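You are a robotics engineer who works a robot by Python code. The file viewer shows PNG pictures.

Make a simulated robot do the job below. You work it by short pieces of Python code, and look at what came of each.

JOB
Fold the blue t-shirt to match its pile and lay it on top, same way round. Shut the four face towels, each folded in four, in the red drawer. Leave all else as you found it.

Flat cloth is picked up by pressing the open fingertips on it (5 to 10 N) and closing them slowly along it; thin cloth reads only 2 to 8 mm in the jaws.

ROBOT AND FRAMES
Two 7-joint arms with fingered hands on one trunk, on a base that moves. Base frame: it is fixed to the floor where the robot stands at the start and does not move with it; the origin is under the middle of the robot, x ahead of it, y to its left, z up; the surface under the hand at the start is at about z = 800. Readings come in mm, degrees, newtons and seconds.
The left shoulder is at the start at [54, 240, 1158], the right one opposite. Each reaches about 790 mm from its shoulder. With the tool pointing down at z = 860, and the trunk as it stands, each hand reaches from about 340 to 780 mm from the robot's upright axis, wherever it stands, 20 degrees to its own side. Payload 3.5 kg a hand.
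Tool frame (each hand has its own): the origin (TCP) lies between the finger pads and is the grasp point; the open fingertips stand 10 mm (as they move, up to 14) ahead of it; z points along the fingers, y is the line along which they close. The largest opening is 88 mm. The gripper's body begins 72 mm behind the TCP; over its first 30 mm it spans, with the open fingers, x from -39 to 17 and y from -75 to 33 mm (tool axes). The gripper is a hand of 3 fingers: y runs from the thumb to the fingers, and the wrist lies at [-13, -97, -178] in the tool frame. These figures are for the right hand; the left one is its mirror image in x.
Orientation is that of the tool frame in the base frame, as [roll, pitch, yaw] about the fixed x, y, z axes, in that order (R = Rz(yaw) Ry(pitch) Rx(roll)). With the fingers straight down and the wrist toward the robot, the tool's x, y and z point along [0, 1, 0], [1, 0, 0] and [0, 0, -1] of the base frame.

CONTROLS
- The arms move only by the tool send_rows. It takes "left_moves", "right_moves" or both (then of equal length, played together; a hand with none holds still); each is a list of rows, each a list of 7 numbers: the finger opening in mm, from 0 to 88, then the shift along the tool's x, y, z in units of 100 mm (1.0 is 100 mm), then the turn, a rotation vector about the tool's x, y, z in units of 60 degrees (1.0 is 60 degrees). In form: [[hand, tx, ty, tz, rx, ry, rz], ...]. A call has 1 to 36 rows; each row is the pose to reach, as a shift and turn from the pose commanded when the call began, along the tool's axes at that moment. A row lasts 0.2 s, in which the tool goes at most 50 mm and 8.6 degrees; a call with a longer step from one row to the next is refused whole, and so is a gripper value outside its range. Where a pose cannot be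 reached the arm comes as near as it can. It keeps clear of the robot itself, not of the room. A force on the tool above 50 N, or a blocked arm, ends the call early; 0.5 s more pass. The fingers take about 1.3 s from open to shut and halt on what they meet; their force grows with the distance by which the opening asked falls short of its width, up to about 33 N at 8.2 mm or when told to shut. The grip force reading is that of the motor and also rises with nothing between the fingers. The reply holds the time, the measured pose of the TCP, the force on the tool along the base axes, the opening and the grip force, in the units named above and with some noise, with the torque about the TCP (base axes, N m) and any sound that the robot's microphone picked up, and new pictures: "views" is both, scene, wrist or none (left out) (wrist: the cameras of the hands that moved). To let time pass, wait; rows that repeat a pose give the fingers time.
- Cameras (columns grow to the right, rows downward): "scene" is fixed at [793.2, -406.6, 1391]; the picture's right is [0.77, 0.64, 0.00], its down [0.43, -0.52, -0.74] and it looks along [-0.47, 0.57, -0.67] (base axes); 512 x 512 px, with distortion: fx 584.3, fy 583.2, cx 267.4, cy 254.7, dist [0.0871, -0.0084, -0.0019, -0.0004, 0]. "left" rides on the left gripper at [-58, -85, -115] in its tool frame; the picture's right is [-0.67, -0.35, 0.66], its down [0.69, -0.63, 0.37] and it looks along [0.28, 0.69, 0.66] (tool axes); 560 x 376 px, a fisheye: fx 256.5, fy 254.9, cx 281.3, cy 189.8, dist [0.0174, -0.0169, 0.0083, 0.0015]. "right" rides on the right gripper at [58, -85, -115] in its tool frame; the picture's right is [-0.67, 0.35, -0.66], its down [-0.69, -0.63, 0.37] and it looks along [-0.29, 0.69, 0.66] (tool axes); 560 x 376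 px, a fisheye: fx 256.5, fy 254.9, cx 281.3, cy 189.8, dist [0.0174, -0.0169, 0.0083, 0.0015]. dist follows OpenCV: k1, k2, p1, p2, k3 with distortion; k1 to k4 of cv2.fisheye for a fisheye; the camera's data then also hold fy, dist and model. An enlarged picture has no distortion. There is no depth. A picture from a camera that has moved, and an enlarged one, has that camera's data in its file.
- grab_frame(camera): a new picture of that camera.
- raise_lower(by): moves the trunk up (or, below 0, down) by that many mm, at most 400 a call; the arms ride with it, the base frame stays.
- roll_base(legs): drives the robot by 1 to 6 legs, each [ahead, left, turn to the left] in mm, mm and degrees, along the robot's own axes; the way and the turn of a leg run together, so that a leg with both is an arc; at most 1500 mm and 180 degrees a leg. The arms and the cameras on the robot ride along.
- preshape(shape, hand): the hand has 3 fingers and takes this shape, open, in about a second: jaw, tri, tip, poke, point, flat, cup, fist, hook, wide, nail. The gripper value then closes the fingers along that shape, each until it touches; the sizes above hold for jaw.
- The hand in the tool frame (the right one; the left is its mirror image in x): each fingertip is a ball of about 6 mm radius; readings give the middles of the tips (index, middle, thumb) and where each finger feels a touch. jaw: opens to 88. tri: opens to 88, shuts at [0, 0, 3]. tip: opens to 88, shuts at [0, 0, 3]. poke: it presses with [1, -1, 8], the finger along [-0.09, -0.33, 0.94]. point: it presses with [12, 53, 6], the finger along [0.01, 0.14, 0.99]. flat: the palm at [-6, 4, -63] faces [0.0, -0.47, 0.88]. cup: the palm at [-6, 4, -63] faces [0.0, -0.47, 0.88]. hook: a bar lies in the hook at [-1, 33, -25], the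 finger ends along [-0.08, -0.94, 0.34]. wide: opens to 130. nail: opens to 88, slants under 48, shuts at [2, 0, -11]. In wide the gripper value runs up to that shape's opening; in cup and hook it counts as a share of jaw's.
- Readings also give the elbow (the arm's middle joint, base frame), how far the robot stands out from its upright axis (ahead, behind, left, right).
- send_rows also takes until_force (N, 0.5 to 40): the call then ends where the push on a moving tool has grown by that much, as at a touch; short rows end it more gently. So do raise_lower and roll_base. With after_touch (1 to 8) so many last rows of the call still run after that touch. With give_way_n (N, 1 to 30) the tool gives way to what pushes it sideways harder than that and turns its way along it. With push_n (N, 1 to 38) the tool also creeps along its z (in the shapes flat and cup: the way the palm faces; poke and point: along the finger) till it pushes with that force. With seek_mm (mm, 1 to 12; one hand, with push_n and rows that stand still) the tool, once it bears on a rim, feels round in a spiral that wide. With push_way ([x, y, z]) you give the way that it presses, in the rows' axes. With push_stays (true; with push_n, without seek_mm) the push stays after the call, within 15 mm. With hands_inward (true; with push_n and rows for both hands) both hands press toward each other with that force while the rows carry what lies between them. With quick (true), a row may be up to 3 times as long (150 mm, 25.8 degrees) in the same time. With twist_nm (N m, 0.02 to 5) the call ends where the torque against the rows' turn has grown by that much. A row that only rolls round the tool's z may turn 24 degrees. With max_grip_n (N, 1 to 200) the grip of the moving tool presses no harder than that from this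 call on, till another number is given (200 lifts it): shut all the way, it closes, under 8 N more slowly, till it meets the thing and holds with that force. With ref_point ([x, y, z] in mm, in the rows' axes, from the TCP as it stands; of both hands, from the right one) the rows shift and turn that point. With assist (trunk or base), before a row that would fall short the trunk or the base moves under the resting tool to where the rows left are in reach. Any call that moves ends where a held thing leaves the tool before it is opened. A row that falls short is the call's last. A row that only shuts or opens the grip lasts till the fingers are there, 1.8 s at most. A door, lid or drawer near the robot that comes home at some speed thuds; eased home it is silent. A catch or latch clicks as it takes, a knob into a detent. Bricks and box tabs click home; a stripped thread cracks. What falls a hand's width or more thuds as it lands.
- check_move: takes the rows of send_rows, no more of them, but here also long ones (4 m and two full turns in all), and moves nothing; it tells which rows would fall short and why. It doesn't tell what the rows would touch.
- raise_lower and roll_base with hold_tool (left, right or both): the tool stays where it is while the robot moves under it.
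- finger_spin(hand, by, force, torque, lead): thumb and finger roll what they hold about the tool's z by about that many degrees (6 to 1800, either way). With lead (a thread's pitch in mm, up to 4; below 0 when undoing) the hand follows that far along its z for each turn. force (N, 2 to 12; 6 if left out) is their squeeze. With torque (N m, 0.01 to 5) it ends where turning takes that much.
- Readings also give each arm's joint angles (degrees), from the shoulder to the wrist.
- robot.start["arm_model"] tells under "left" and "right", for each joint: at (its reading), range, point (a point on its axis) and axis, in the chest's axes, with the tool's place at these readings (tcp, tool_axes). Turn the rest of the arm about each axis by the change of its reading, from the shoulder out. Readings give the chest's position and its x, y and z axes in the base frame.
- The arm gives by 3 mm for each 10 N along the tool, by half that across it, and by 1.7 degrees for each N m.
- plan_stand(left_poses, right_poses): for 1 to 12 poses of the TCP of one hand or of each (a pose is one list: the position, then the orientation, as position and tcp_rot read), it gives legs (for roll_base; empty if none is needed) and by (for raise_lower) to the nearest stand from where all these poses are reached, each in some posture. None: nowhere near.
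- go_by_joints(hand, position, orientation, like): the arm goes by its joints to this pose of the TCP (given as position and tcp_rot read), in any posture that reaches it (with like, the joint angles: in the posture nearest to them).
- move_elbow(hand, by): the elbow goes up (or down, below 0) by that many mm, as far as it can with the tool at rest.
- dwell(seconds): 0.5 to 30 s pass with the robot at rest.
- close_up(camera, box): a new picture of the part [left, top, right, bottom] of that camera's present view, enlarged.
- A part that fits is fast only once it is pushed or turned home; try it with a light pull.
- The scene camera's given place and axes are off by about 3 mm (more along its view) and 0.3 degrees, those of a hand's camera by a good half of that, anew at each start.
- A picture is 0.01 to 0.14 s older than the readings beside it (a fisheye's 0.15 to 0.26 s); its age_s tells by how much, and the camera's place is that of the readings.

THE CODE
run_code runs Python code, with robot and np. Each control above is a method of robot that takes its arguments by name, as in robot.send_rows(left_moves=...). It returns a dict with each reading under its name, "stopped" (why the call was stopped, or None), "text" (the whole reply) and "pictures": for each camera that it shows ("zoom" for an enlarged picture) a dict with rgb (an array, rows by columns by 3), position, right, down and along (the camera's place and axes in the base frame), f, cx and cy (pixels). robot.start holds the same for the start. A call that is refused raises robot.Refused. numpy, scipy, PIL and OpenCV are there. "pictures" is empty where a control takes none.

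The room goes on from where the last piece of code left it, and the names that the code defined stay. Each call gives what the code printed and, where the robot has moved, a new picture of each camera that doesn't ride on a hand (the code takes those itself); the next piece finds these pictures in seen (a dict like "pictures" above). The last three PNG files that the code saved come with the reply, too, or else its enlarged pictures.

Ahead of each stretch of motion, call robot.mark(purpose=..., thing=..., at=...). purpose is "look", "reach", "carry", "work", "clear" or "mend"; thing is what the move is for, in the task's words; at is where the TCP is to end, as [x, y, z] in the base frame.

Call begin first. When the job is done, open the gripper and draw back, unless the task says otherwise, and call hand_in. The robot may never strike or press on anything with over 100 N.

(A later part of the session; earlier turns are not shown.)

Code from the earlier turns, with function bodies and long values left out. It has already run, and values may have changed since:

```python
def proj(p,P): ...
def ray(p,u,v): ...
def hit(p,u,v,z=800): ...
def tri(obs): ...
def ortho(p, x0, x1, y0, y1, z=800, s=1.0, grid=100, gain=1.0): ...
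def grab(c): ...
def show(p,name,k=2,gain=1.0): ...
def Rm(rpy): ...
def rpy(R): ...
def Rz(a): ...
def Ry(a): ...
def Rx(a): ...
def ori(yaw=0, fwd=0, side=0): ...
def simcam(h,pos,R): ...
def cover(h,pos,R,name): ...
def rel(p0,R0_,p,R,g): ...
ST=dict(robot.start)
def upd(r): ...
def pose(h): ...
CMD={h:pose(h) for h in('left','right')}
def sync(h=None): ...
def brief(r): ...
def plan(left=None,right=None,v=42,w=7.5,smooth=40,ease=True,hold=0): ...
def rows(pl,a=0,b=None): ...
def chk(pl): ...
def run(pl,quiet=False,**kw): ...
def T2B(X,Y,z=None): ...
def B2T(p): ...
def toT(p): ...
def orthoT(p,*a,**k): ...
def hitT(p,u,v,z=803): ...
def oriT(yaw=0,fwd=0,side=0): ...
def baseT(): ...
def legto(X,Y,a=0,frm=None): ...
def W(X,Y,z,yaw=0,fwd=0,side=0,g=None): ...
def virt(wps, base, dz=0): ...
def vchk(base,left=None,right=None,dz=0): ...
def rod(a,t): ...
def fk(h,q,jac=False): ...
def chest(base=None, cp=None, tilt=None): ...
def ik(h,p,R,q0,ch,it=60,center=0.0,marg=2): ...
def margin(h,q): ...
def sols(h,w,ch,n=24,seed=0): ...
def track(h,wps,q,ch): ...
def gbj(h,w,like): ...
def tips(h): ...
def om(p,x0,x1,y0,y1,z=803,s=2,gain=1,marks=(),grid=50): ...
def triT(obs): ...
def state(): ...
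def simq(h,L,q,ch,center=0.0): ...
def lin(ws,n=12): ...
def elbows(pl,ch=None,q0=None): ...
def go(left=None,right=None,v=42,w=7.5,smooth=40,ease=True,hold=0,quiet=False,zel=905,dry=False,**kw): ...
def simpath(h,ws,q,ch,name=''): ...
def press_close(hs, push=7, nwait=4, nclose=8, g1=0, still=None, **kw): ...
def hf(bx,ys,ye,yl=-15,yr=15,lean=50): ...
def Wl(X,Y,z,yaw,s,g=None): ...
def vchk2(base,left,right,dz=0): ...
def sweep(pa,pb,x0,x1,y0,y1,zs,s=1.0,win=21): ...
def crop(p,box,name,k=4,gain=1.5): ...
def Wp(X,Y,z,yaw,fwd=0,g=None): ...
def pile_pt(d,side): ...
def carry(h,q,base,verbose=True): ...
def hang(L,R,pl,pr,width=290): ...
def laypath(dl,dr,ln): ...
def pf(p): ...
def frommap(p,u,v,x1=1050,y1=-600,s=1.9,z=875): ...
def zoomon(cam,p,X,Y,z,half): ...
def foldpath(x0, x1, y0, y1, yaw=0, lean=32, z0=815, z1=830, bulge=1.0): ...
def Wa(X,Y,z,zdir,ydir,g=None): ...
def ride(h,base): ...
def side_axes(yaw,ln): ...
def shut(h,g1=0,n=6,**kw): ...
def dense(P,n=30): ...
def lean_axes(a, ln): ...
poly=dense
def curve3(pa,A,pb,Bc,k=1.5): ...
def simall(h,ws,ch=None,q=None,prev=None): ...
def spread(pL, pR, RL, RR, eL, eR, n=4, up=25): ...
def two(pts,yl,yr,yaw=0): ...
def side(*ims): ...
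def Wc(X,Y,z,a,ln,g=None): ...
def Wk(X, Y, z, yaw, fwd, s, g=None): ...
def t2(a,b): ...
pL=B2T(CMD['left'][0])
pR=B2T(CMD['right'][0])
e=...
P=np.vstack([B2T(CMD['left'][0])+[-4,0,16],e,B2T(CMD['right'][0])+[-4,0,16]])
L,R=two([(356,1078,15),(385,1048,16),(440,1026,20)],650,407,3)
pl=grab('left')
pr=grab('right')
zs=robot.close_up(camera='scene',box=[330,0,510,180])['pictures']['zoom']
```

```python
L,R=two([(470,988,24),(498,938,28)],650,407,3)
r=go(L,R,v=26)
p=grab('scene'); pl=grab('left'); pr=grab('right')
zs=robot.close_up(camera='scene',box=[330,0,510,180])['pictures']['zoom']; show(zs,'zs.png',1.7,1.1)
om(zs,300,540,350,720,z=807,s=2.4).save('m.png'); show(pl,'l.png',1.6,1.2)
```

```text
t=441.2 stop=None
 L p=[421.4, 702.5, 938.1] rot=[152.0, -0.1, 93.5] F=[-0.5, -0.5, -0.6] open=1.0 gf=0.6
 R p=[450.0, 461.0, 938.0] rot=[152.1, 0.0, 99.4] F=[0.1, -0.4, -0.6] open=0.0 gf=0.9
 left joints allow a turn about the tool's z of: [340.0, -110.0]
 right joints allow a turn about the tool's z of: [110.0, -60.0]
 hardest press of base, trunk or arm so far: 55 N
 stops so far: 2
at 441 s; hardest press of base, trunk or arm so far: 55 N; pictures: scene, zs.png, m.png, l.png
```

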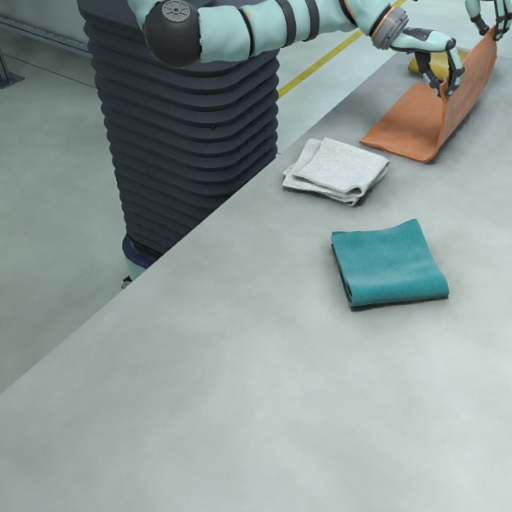

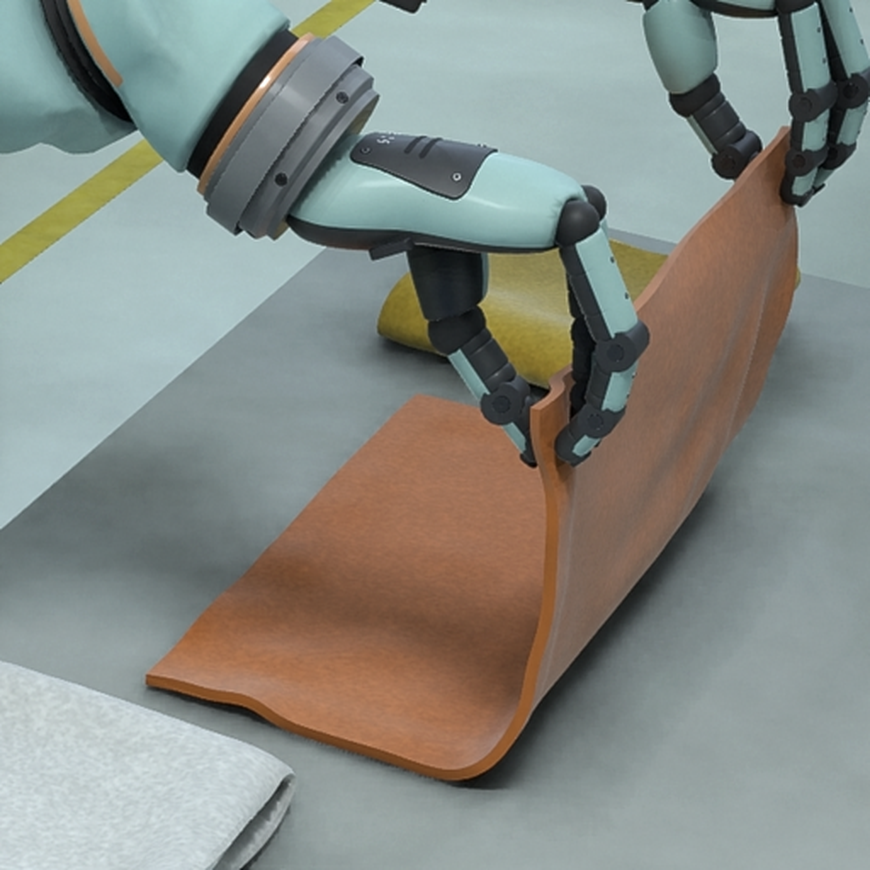

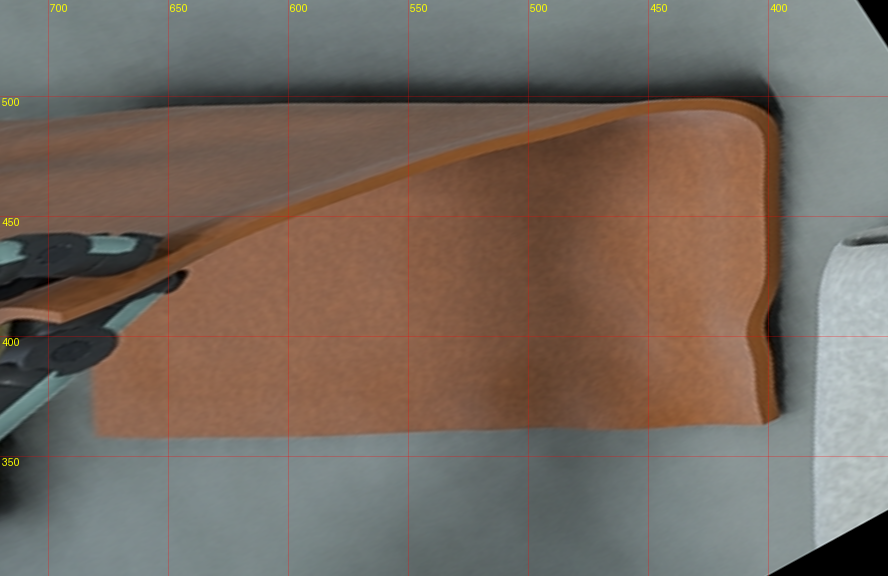

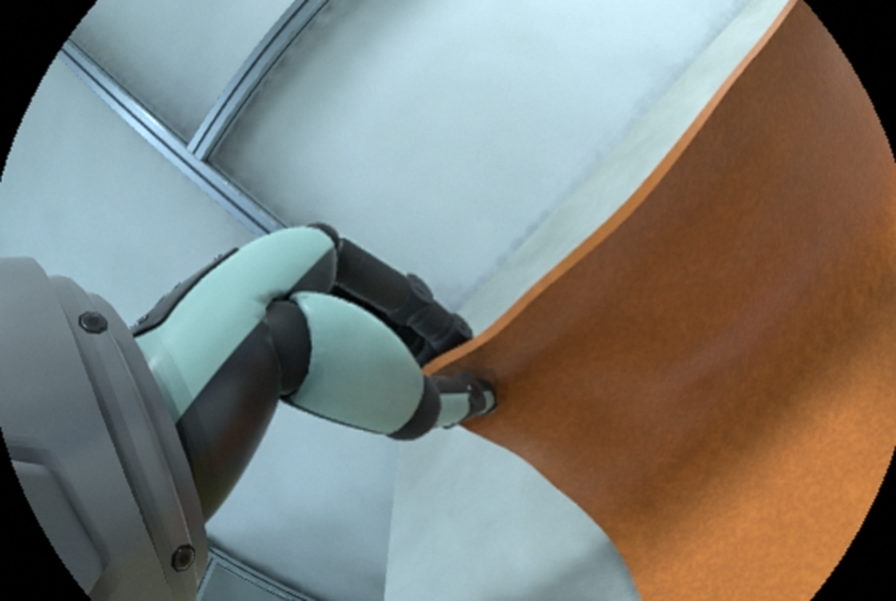

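```python
pts=[(474,930,32),(436,900,38),(408,860,42),(393,828,43)]
L=[W(x-4,650,z,0,ln) for x,z,ln in pts]; R=[W(x,407,z,0,ln) for x,z,ln in pts]
pl_=go(L,R,dry=True)
robot.mark(purpose='work',thing='orange face towel, first fold',at=T2B(393,407,828).tolist())
r=go(L,R,v=24)
zs=robot.close_up(camera='scene',box=[345,25,505,185])['pictures']['zoom']; show(zs,'zs.png',1.8,1.1)
om(zs,320,560,350,720,z=809,s=2.4).save('m.png')
```

```text
every row is in reach 5 rows
  left {'zmin': 1070, 'last': array([ 136.,  920., 1005.]), 'err': 0, 'marg': 34, 'wrist': 892, 'q': array([ 51.,  42., -84., 106.,  -5., -94., 136.])}
  right {'zmin': None, 'last': array([ 75., 143., 952.]), 'err': 0, 'marg': 35, 'wrist': 892, 'q': array([ 35.,  39., -63., 105., -19., -78., 116.])}
t=443.2 stop=None
 L p=[313.2, 690.0, 828.1] rot=[136.7, -0.2, 96.5] F=[-0.8, 1.7, -0.6] open=1.0 gf=0.6
 R p=[343.7, 449.1, 827.7] rot=[136.8, 0.1, 96.7] F=[-0.7, 0.5, 1.2] open=0.0 gf=0.3
 left joints allow a turn about the tool's z of: [310.0, -90.0]
 right joints allow a turn about the tool's z of: [80.0, -310.0]
 hardest press of base, trunk or arm so far: 55 N
 stops so far: 2
at 443 s; hardest press of base, trunk or arm so far: 55 N; pictures: scene, zs.png, m.png
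```

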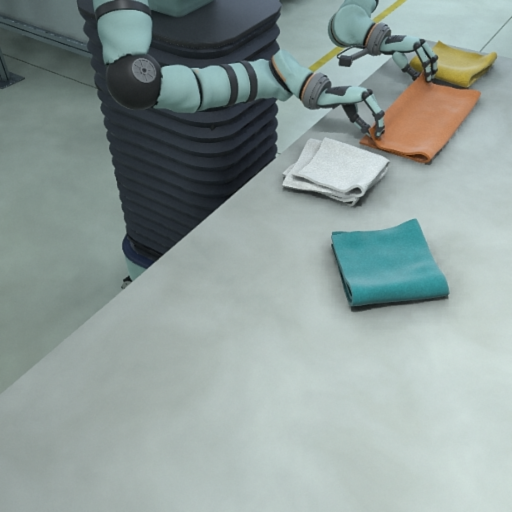

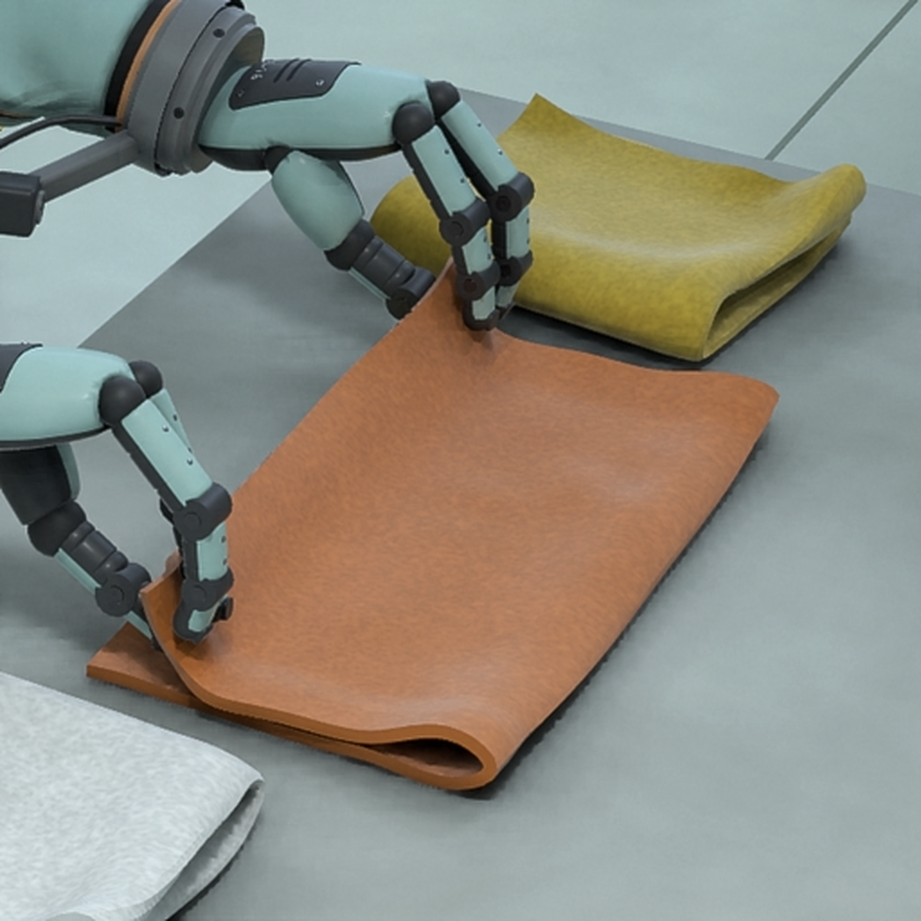

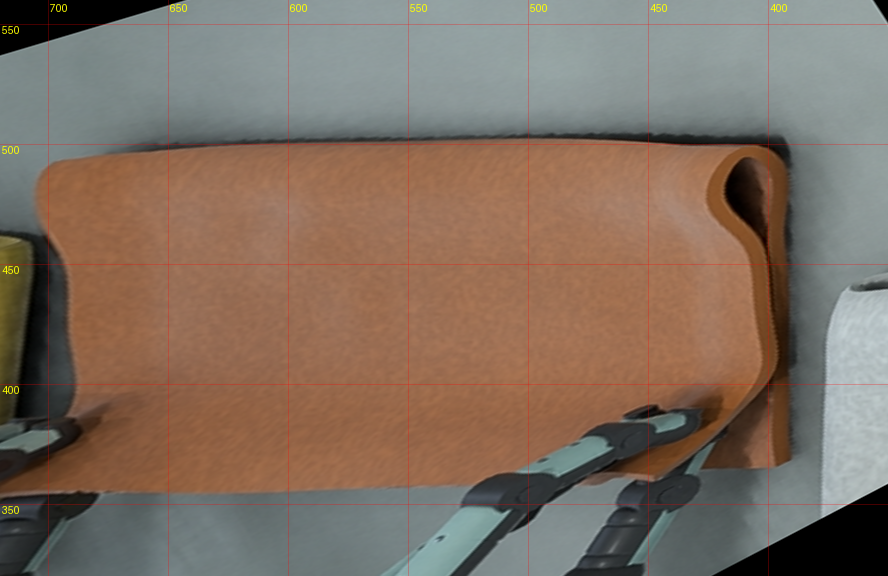

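```python
L=[W(394,650,834,0,43,g=30),W(348,648,844,0,38,g=34),W(345,640,890,-8,18,g=44)]; R=[W(398,407,834,0,43,g=30),W(352,409,846,0,38,g=34),W(345,400,900,3,22,g=44)]
robot.mark(purpose='clear',thing='orange face towel',at=T2B(345,400,900).tolist())
r=go(L,R,v=24,smooth=12); state()
p=grab('scene'); zs=robot.close_up(camera='scene',box=[345,25,505,185])['pictures']['zoom']; show(zs,'zs.png',1.8,1.1)
pl=grab('left'); pr=grab('right'); side(om(pl,320,560,350,720,z=814,s=2,gain=1.1),om(pr,320,560,350,720,z=814,s=2,gain=1.6)).save('m.png')
```

```text
t=445.4 stop=None
 L p=[270.1, 675.4, 889.5] rot=[162.3, 0.2, 88.2] F=[-0.9, 0.5, -0.3] open=42.2 gf=0.0
 R p=[297.7, 435.2, 899.7] rot=[158.0, -0.1, 99.3] F=[0.2, 1.7, 1.0] open=41.5 gf=0.1
 left joints allow a turn about the tool's z of: [230.0, -80.0]
 right joints allow a turn about the tool's z of: [80.0, -70.0]
 hardest press of base, trunk or arm so far: 55 N
 stops so far: 2
base [-131.1  534.6   -0.1] chest local [   6.    -0.3 1167.7] tilt 6.9 travel [-244.0, 211.0] out [530.0, 250.0, 480.0, 490.0]
  left T [344.8 640.5 889.5] elbow [ 152.   953.9 1076. ] [60.9, 53.2, -74.7, 125.9, 35.6, -90.5, 114.9]
  right T [345.1 398.7 899.7] elbow [ 82.5 114.4 983. ] [36.7, 45.6, -49.0, 128.4, 27.8, -96.2, 97.7]
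at 445 s; hardest press of base, trunk or arm so far: 55 N; pictures: scene, zs.png, m.png
```

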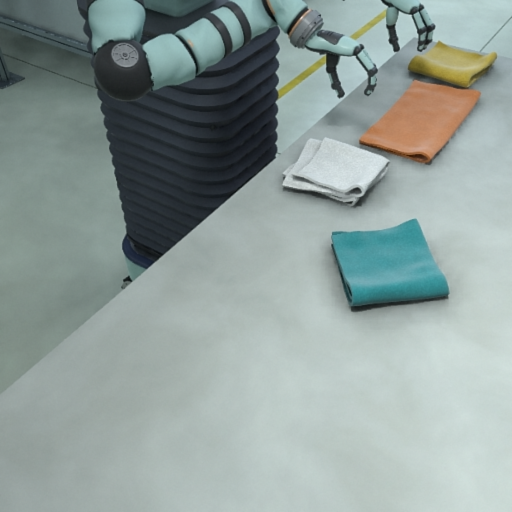

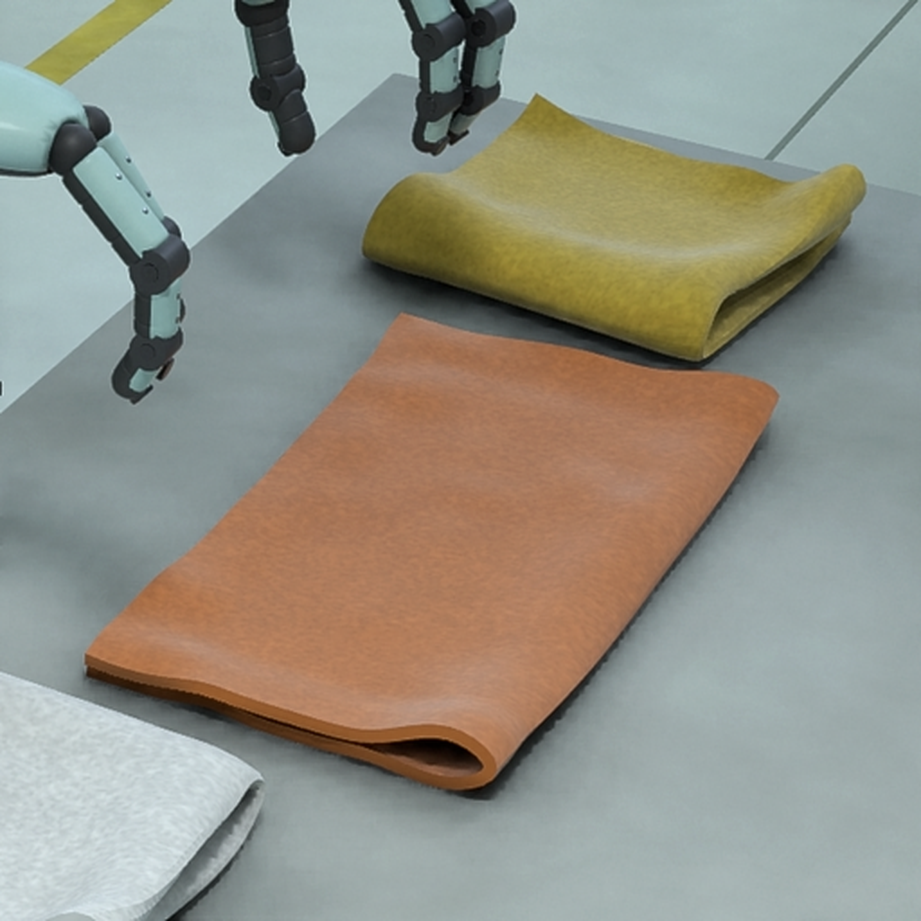

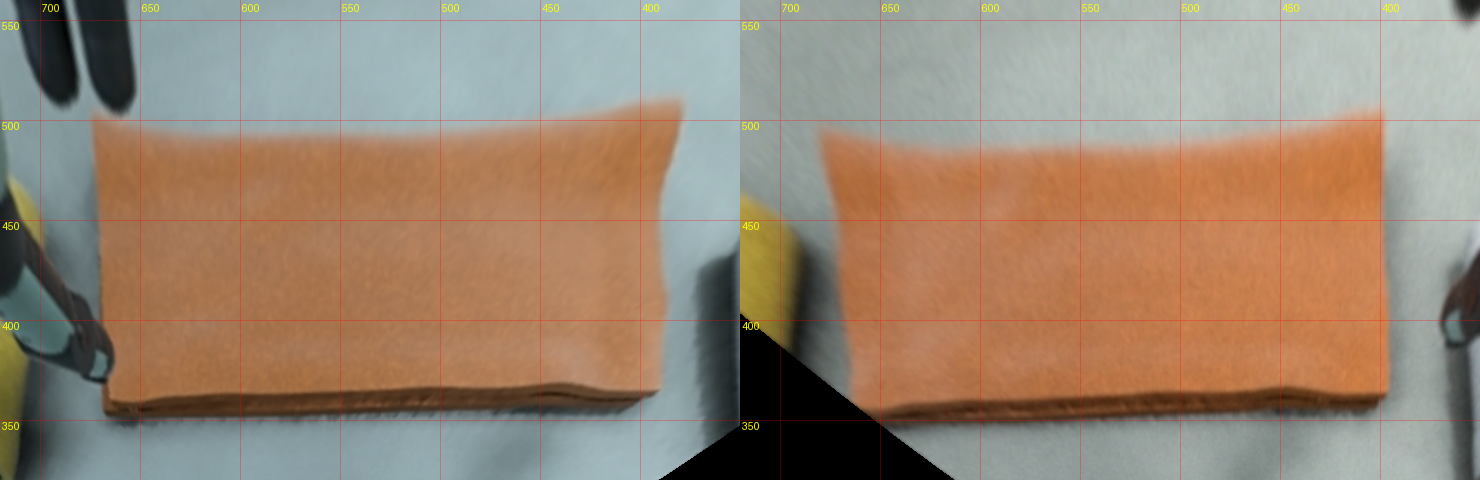

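```python
nb=(-80,550,0); b0=baseT(); dx,dy=nb[0]-b0[0],nb[1]-b0[1]
R=[W(355,440,915,15,8,g=50),W(370,540,905,55,0,g=56),W(432-dx,630-dy,866,91,0,g=56)]
L=[W(335,700,920,-10,15),W(320,770,940,-10,12),W(310,800,945,-10,10)]
pl_=go(L,R,dry=True); q=elbows(pl_)['right']['q']
fp=foldpath(432,435,606,480,yaw=91,lean=36,z0=820,z1=843,bulge=1.2)
simall('right',[W(432,630,824,91)]+fp[::2],chest(nb),q,W(432,630,866,91))
```

```text
every row is in reach 14 rows
  left {'zmin': None, 'last': array([  33., 1054., 1204.]), 'err': 0, 'marg': 8, 'wrist': 1037, 'q': array([ 62.,  92., -73., 136.,  46., -56.,  93.])}
  right {'zmin': 1041, 'last': array([ 206.,  302., 1047.]), 'err': 0, 'marg': 17, 'wrist': 1039, 'q': array([ 70.,  16., -54.,  63., 104., -75., -22.])}
[432. 630. 824.] right {'zmin': 1030, 'last': array([ 248.,  327., 1030.]), 'err': 0, 'marg': 36, 'wrist': 1002, 'q': array([ 67.,  13., -55.,  58., 101., -71., -28.])}
[432. 603. 834.] right {'zmin': 1029, 'last': array([ 247.,  298., 1029.]), 'err': 0, 'marg': 37, 'wrist': 1003, 'q': array([ 65.,  18., -54.,  64., 103., -73., -27.])}
[433. 572. 885.] right {'zmin': 1026, 'last': array([ 238.,  247., 1026.]), 'err': 0, 'marg': 43, 'wrist': 1016, 'q': array([ 61.,  27., -47.,  75., 111., -73., -30.])}
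[434. 515. 891.] right {'zmin': 988, 'last': array([197., 207., 988.]), 'err': 0, 'marg': 35, 'wrist': 997, 'q': array([ 49.,  31., -33.,  74., 129., -75., -50.])}
[435. 480. 843.] right {'zmin': 967, 'last': array([179., 210., 967.]), 'err': 0, 'marg': 26, 'wrist': 930, 'q': array([ 44.,  28., -29.,  63., 138., -82., -63.])}
at 445 s; hardest press of base, trunk or arm so far: 55 N; pictures: scene
```

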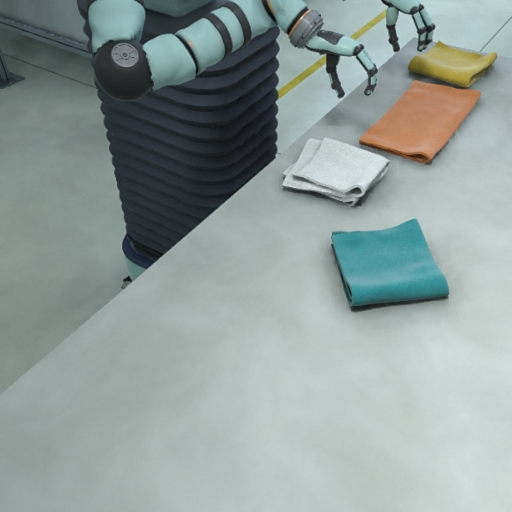

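```python
L=[W(340,700,920,-10,15),W(335,770,940,-10,10),W(330,795,945,-10,8)]
R[-1]=W(432-dx,629-dy,866,91,0,g=58)
robot.mark(purpose='reach',thing='orange face towel, left end of the strip',at=T2B(432,629,822).tolist())
r=go(L,R,w=8,quiet=True)
r=upd(robot.roll_base(legs=[legto(*nb)])); sync(); state()
pl=grab('left'); pr=grab('right')
side(om(pl,340,520,540,720,z=814,s=3,gain=1.2,marks=tips('right'),grid=20),om(pr,340,520,540,720,z=814,s=3,gain=1.6,marks=tips('right'),grid=20)).save('m.png'); print(np.round(tips('right'),1))
```

```text
base [-84.1 547.1   0.1] chest local [  11.8    5.1 1167.9] tilt 7.0 travel [-244.0, 210.0] out [590.0, 260.0, 590.0, 310.0]
  left T [380.1 811.2 944.4] elbow [  99.2 1064.6 1199. ] [64.3, 88.7, -71.7, 132.7, 52.7, -58.8, 89.6]
  right T [431.9 630.9 865.6] elbow [ 254.2  314.2 1044. ] [68.9, 15.8, -53.0, 65.2, 102.6, -76.0, -20.4]
[[426.5 665.4 862.8]
 [440.5 666.5 862.7]
 [432.7 596.  862.7]]
at 451 s; hardest press of base, trunk or arm so far: 55 N; pictures: scene, m.png
```

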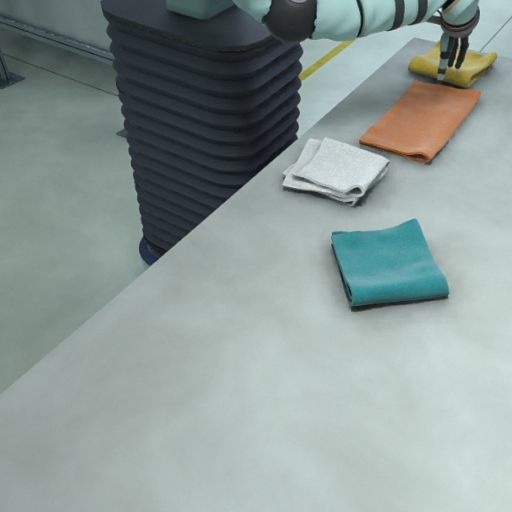

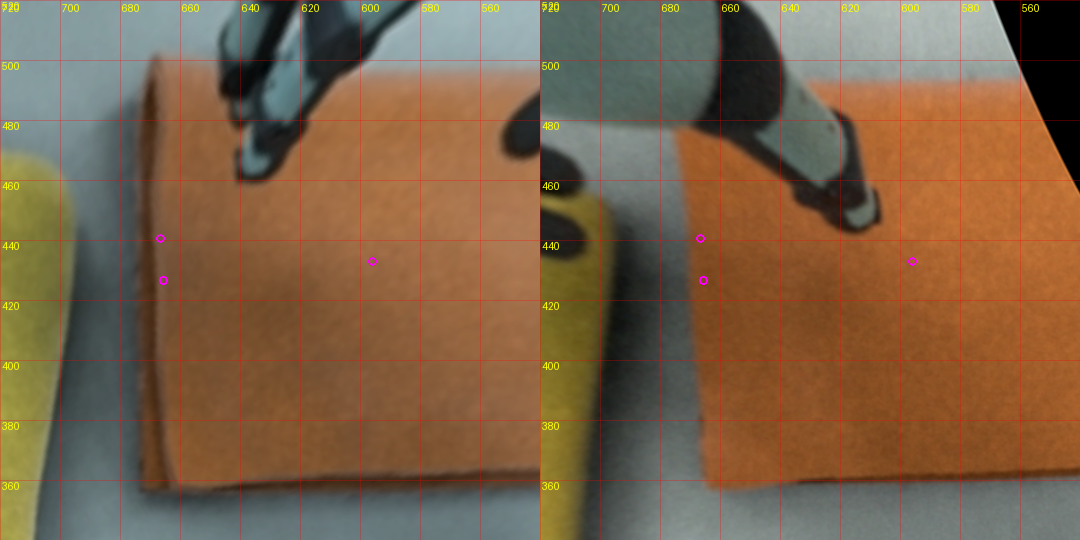

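```python
r=go(None,[W(429,627,825,92)],v=25,quiet=True)
r=press_close(['right'],push=10,nclose=10,g1=2,still='thumb',max_grip_n=24)
print(B2T(ST['right_position']))
p=grab('scene'); zs=robot.close_up(camera='scene',box=[345,25,505,185])['pictures']['zoom']; show(zs,'zs.png',1.8,1.1)
pl=grab('left'); zl=zoomon('left',pl,430,620,820,75); show(zl,'zl.png',1.5,1.2)
```

```text
t=455.5 stop=None
 L p=[283.8, 848.7, 945.3] rot=[171.7, 0.0, 86.7] F=[-0.5, 0.4, 0.6] open=42.5 gf=0.1
 R p=[357.5, 646.4, 812.7] rot=[179.6, 0.1, -171.7] F=[-1.2, 2.3, 11.0] open=13.2 gf=23.8
 right joints allow a turn about the tool's z of: [130.0, -30.0]
 hardest press of base, trunk or arm so far: 55 N
 stops so far: 2
[428.4 601.8 812.7]
at 456 s; hardest press of base, trunk or arm so far: 55 N; pictures: scene, zs.png, zl.png
```

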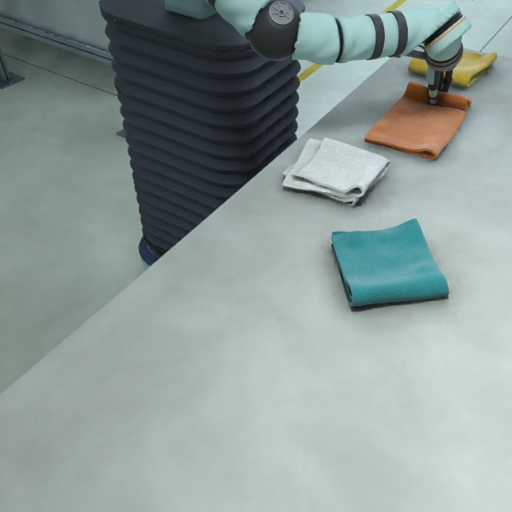

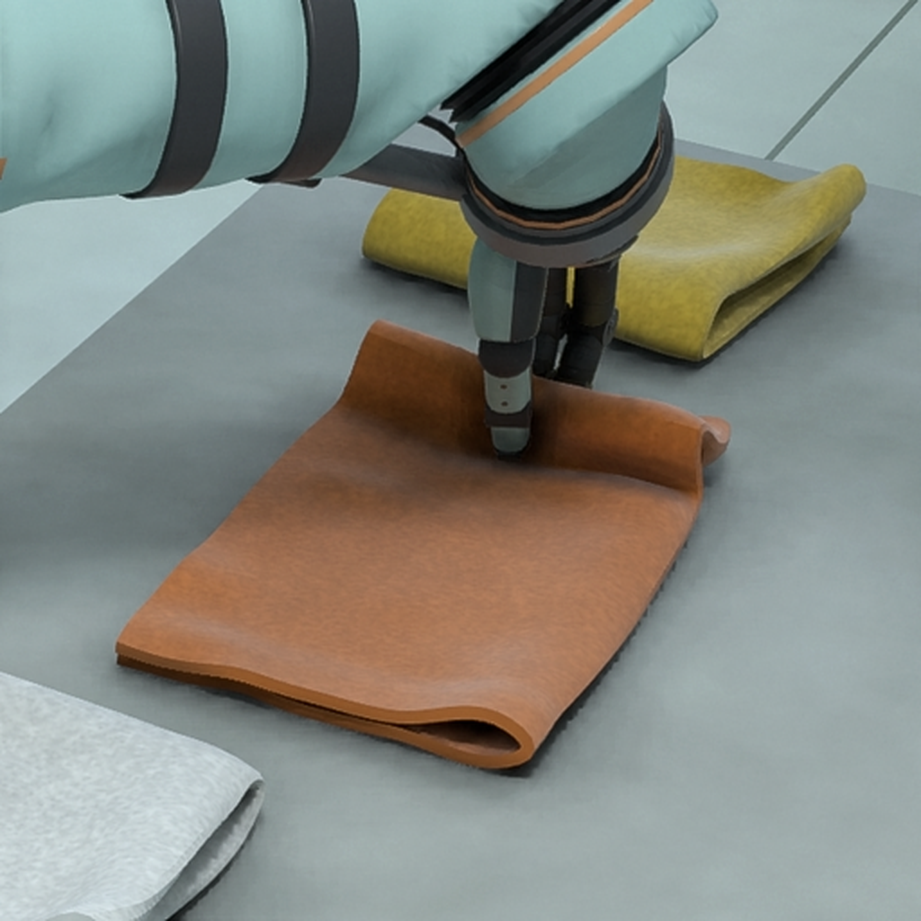

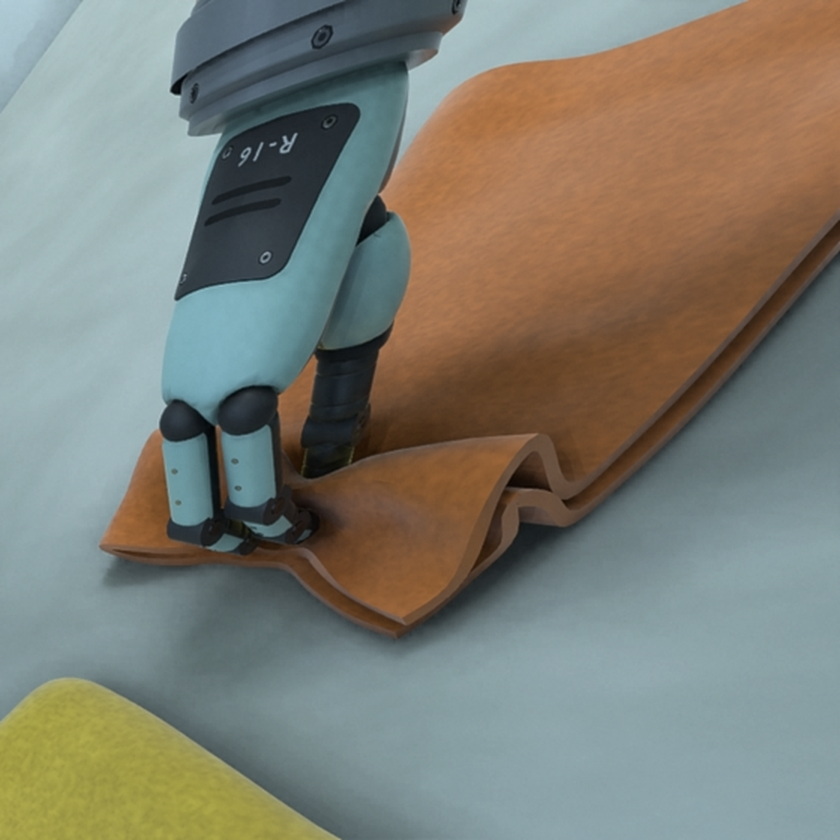

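```python
k=1.8; print(hitT(zs,118/k,645/k,814),hitT(zs,534/k,745/k,812))
fp=foldpath(428,433,602,516,yaw=92,lean=36,z0=820,z1=843,bulge=1.6)
robot.mark(purpose='work',thing='orange face towel, second fold',at=T2B(433,516,843).tolist())
r=go(None,fp,v=22)
p=grab('scene'); zs=robot.close_up(camera='scene',box=[345,35,485,175])['pictures']['zoom']; show(zs,'zs.png',1.8,1.1)
pl=grab('left'); zl=zoomon('left',pl,430,520,825,55); show(zl,'zl.png',1.5,1.2)
```

```text
[372.2 405.1 814. ] [504.6 425.4 812. ]
t=458.0 stop=None
 L p=[284.7, 848.2, 945.2] rot=[171.8, -0.1, 86.7] F=[-2.2, 1.3, -1.9] open=42.5 gf=0.0
 R p=[373.2, 559.7, 841.5] rot=[144.2, -0.1, -171.2] F=[-0.1, -0.4, -1.8] open=10.1 gf=24.2
 right joints allow a turn about the tool's z of: [50.0, -60.0]
 hardest press of base, trunk or arm so far: 55 N
 stops so far: 2
at 458 s; hardest press of base, trunk or arm so far: 55 N; pictures: scene, zs.png, zl.png
```

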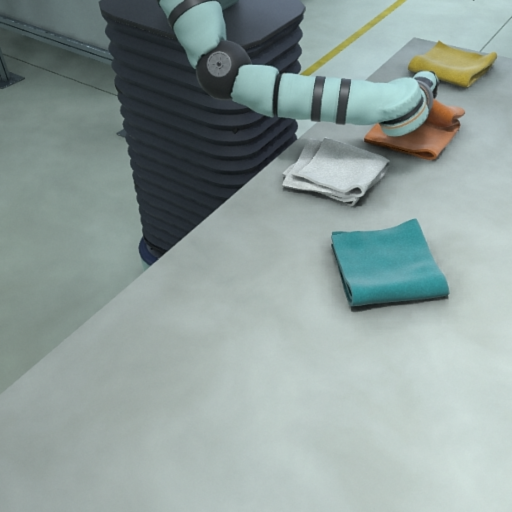

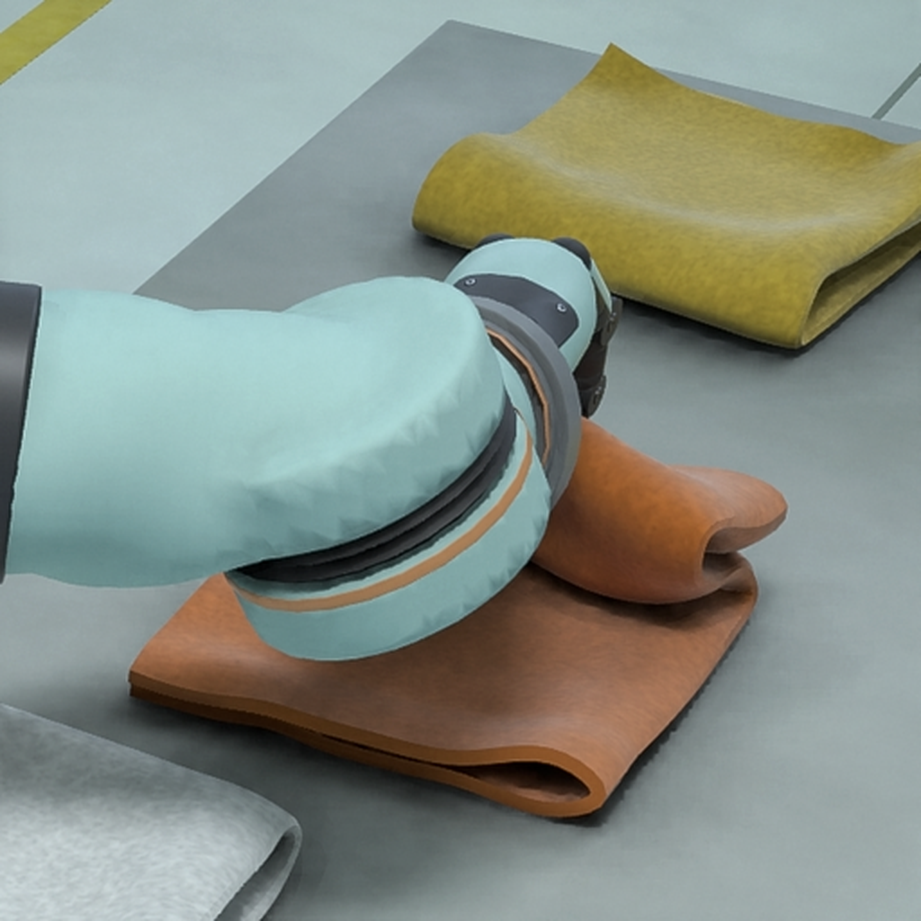

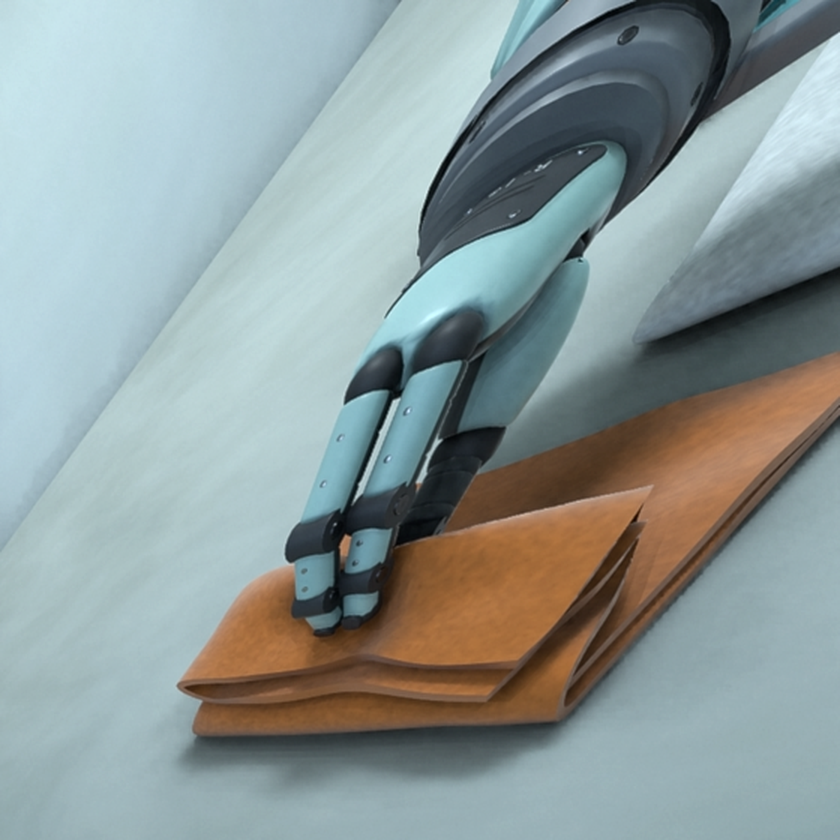

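```python
print('end near',hitT(zs,130/k,672/k,814),hitT(zs,130/k,695/k,802),'end far',hitT(zs,605/k,795/k,812),hitT(zs,570/k,816/k,802))
print('fold far',triT([(zs,757/k,590/k),(zl,194/1.5,730/1.5)]),hitT(zs,757/k,590/k,812))
print('fold near',hitT(zl,560/1.5,720/1.5,808),hitT(zl,562/1.5,700/1.5,814))
print('curl far',triT([(zs,787/k,505/k),(zl,179/1.5,686/1.5)]), 'curl near',[hitT(zl,490/1.5,700/1.5,z) for z in (830,838)])
om(pl,340,540,370,620,z=810,s=3,gain=1.2,grid=20).save('m.png')
```

```text
end near [371.2 404.8 814. ] [369.  412.3 802. ] end far [505.4 421.  812. ] [497.1 421.7 802. ]
fold far (array([501.2, 547. , 811.7]), [1.7, 1.7]) [502.5 548.3 812. ]
fold near [363.5 544.9 808. ] [365.3 541.7 814. ]
curl far (array([504.3, 544. , 841.2]), [1.8, 1.8]) curl near [array([376.2, 555.6, 830. ]), array([372.3, 563.5, 838. ])]
at 458 s; hardest press of base, trunk or arm so far: 55 N; pictures: m.png
```

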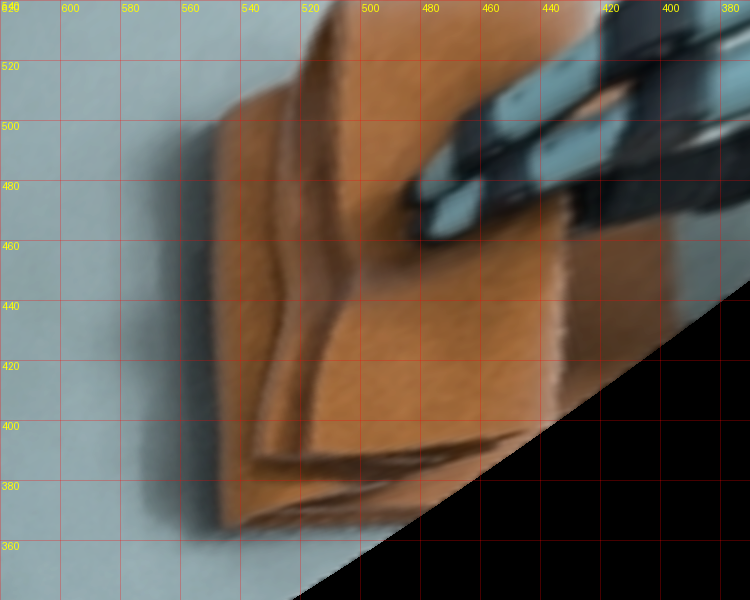

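```python
Rw=[W(434,509,844,92,34,g=28),W(434,509,897,84,15,g=50),W(434,570,897,42,0,g=70),W(434,594,868,5,0),W(434,592,840,2,0),W(435,525,842,2),W(437,418,839,2),W(436,408,885,2),W(400,410,935,4,5,g=50)]
pl_=go(None,Rw,v=26,smooth=12,dry=True)
robot.mark(purpose='work',thing='orange face towel, edge stroked flat',at=T2B(437,418,839).tolist())
r=go(None,Rw,v=26,smooth=12); state()
p=grab('scene'); zs=robot.close_up(camera='scene',box=[345,35,485,175])['pictures']['zoom']; show(zs,'zs.png',1.8,1.1)
pl=grab('left'); zl=zoomon('left',pl,430,480,825,55); show(zl,'zl.png',1.5,1.2); pr=grab('right'); om(pr,320,560,350,600,z=825,s=2.5,gain=1.6).save('m.png')
```

```text
every row is in reach 29 rows
  right {'zmin': 964, 'last': array([ 185.,  127., 1050.]), 'err': 0, 'marg': 20, 'wrist': 931, 'q': array([  52.,   51.,  -48.,  124.,   64., -105.,   99.])}
t=464.3 stop=None
 L p=[284.9, 848.2, 944.9] rot=[171.8, -0.1, 86.7] F=[-2.0, 1.2, 0.6] open=42.5 gf=0.0
 R p=[350.7, 452.5, 935.9] rot=[174.9, 0.0, 100.4] F=[2.2, 0.8, -0.2] open=52.8 gf=1.0
 right joints allow a turn about the tool's z of: [40.0, -310.0]
 hardest press of base, trunk or arm so far: 55 N
 stops so far: 2
base [-84.4 547.1   0.1] chest local [   9.4    3.4 1168.2] tilt 6.9 travel [-244.0, 210.0] out [540.0, 260.0, 590.0, 490.0]
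  left T [379.1 810.5 944.9] elbow [  99.2 1064.6 1199. ] [64.3, 88.6, -71.7, 132.3, 52.6, -58.5, 89.4]
  right T [399.7 409.9 935.9] elbow [ 181.8  129.3 1041. ] [50.6, 49.4, -45.4, 124.7, 64.3, -107.2, 99.2]
at 464 s; hardest press of base, trunk or arm so far: 55 N; pictures: scene, zs.png, zl.png, m.png
```

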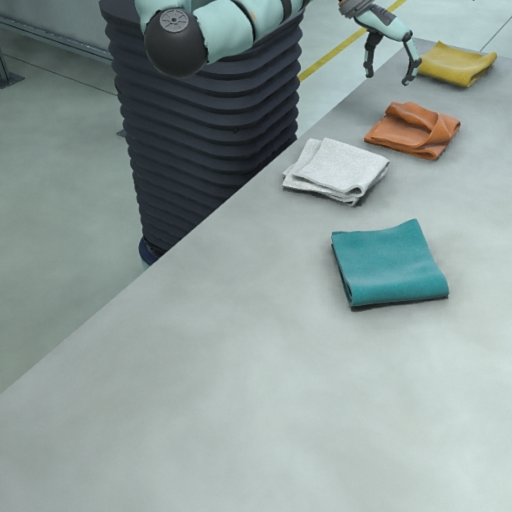

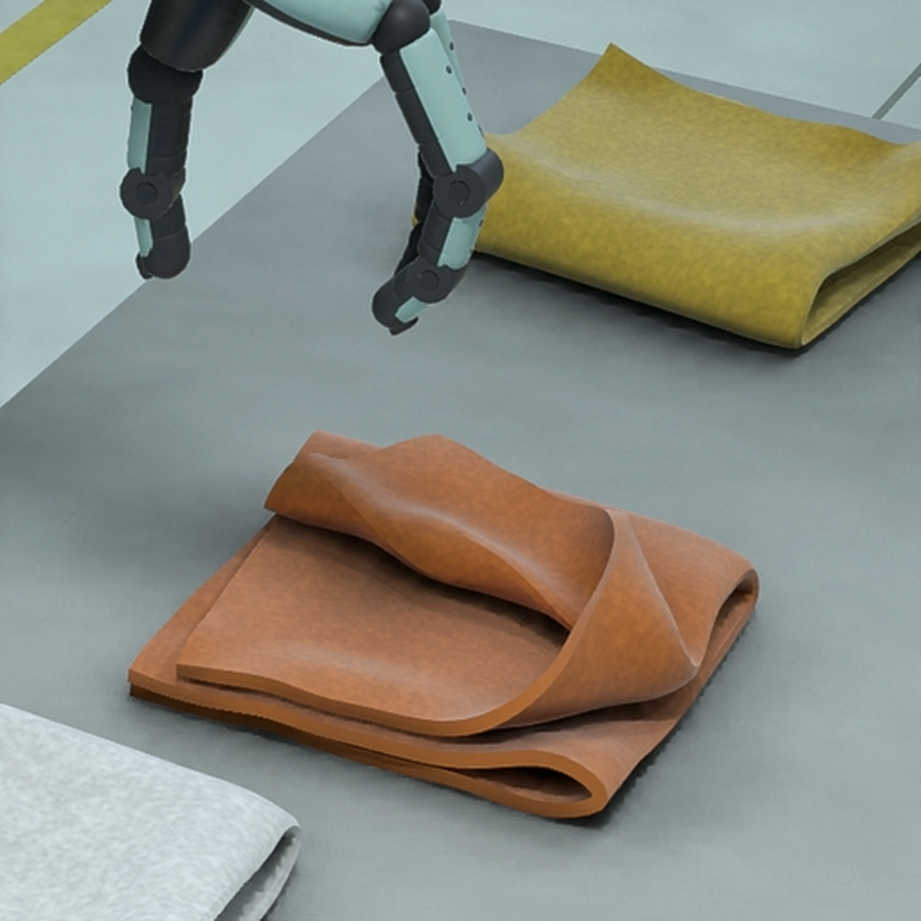

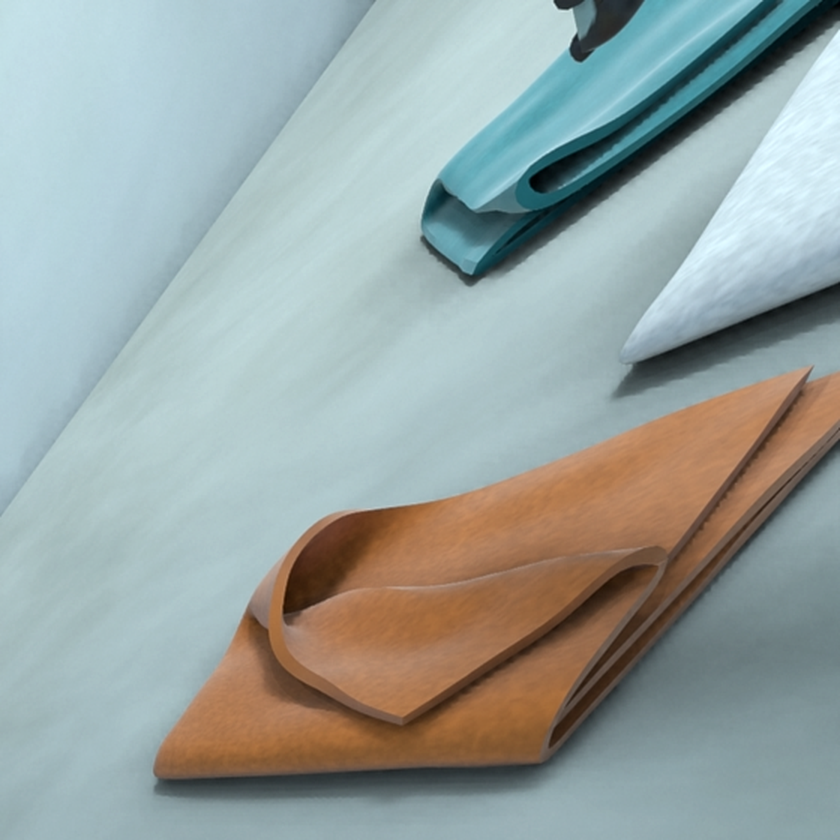

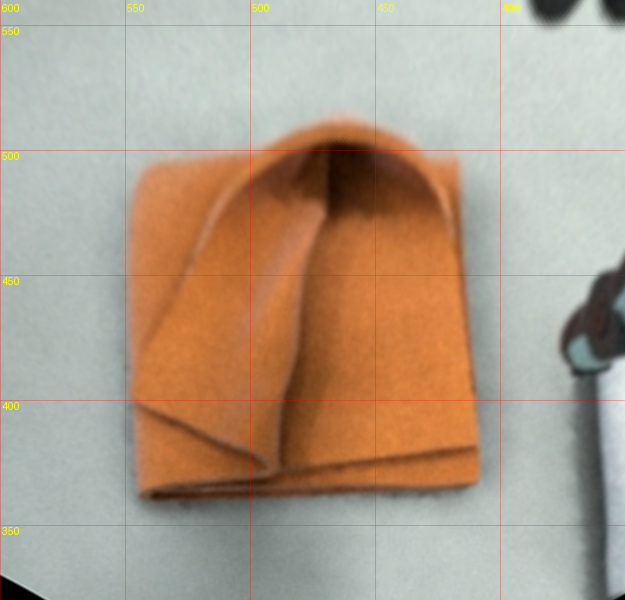

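```python
zr=zoomon('right',pr,440,490,830,75); show(zr,'zr.png',1.6,1.7)
print('corner',triT([(zl,402/1.5,720/1.5),(zs,437/1.8,436/1.8)]))
print('crease near',triT([(zl,668/1.5,556/1.5),(zs,266/1.8,505/1.8)]))
print('fold near',triT([(zl,552/1.5,740/1.5),(zs,313/1.8,433/1.8)]))
```

```text
corner (array([399.5, 546.3, 832.2]), [0.8, 0.8])
crease near (array([372.3, 486.3, 829. ]), [0.8, 0.8])
fold near (array([361.2, 548.5, 821.2]), [0.0, 0.0])
at 464 s; hardest press of base, trunk or arm so far: 55 N; pictures: zr.png
```

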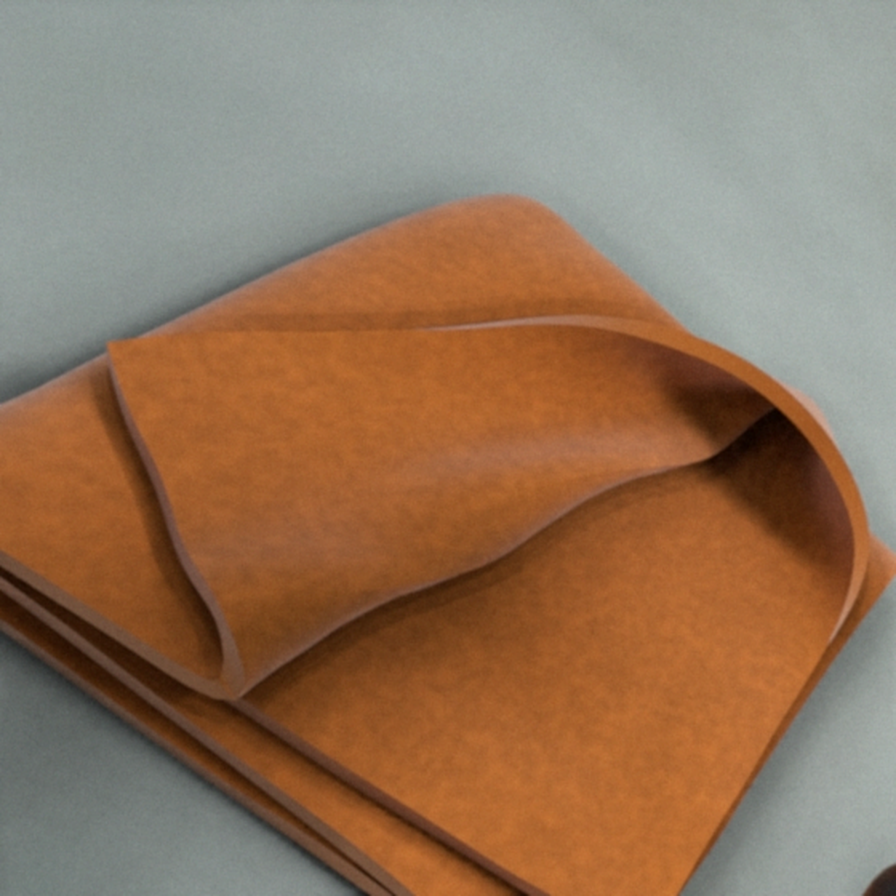

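```python
pts=[(108,342),(220,333),(330,331),(440,327),(540,319),(640,330),(740,370),(815,435),(860,520)]
D=poly([(402,718),(350,700),(305,675),(281,645),(275,605),(285,570),(310,535),(345,513),(400,508),(450,497)])
for a in pts:
    best=min((triT([(zr,a[0]/1.6,a[1]/1.6),(zl,b[0]/1.5,b[1]/1.5)]) for b in D),key=lambda t:t[1][0]); print(a,best)
D=poly([(437,436),(480,458),(540,485),(590,503),(615,513),(617,550),(595,605),(560,665),(510,712),(460,728)])
for a in pts:
    best=min((triT([(zr,a[0]/1.6,a[1]/1.6),(zs,b[0]/1.8,b[1]/1.8)]) for b in D),key=lambda t:t[1][0]); print(a,best)
```

```text
(108, 342) (array([398.9, 545.5, 832.3]), [0.3, 0.3])
(220, 333) (array([412.4, 539.1, 833.2]), [0.0, 0.0])
(330, 331) (array([426.9, 531. , 833.9]), [0.1, 0.1])
(440, 327) (array([442.8, 521.7, 836. ]), [0.1, 0.1])
(540, 319) (array([456.7, 511.9, 842.5]), [0.1, 0.1])
(640, 330) (array([468.5, 498. , 848.6]), [0.0, 0.0])
(740, 370) (array([478.9, 478.4, 851.4]), [0.0, 0.0])
(815, 435) (array([494.3, 456.2, 838.1]), [0.0, 0.0])
(860, 520) (array([519.4, 428.5, 800.3]), [0.1, 0.1])
(108, 342) (array([438.7, 579.7, 746.4]), [0.1, 0.1])
(220, 333) (array([411.4, 538.4, 834.9]), [0.0, 0.0])
(330, 331) (array([455.4, 546.7, 786.8]), [0.0, 0.0])
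(440, 327) (array([439.2, 520.2, 841. ]), [0.1, 0.1])
(540, 319) (array([454.9, 511.3, 844.5]), [0.0, 0.0])
(640, 330) (array([466.1, 497.5, 851.4]), [0.0, 0.0])
(740, 370) (array([468.5, 477.4, 862.6]), [0.0, 0.0])
(815, 435) (array([459.2, 457. , 875. ]), [0.1, 0.1])
(860, 520) (array([439.9, 440.4, 888.4]), [0.1, 0.1])
at 464 s; hardest press of base, trunk or arm so far: 55 N; pictures: none, as the robot has not moved
```

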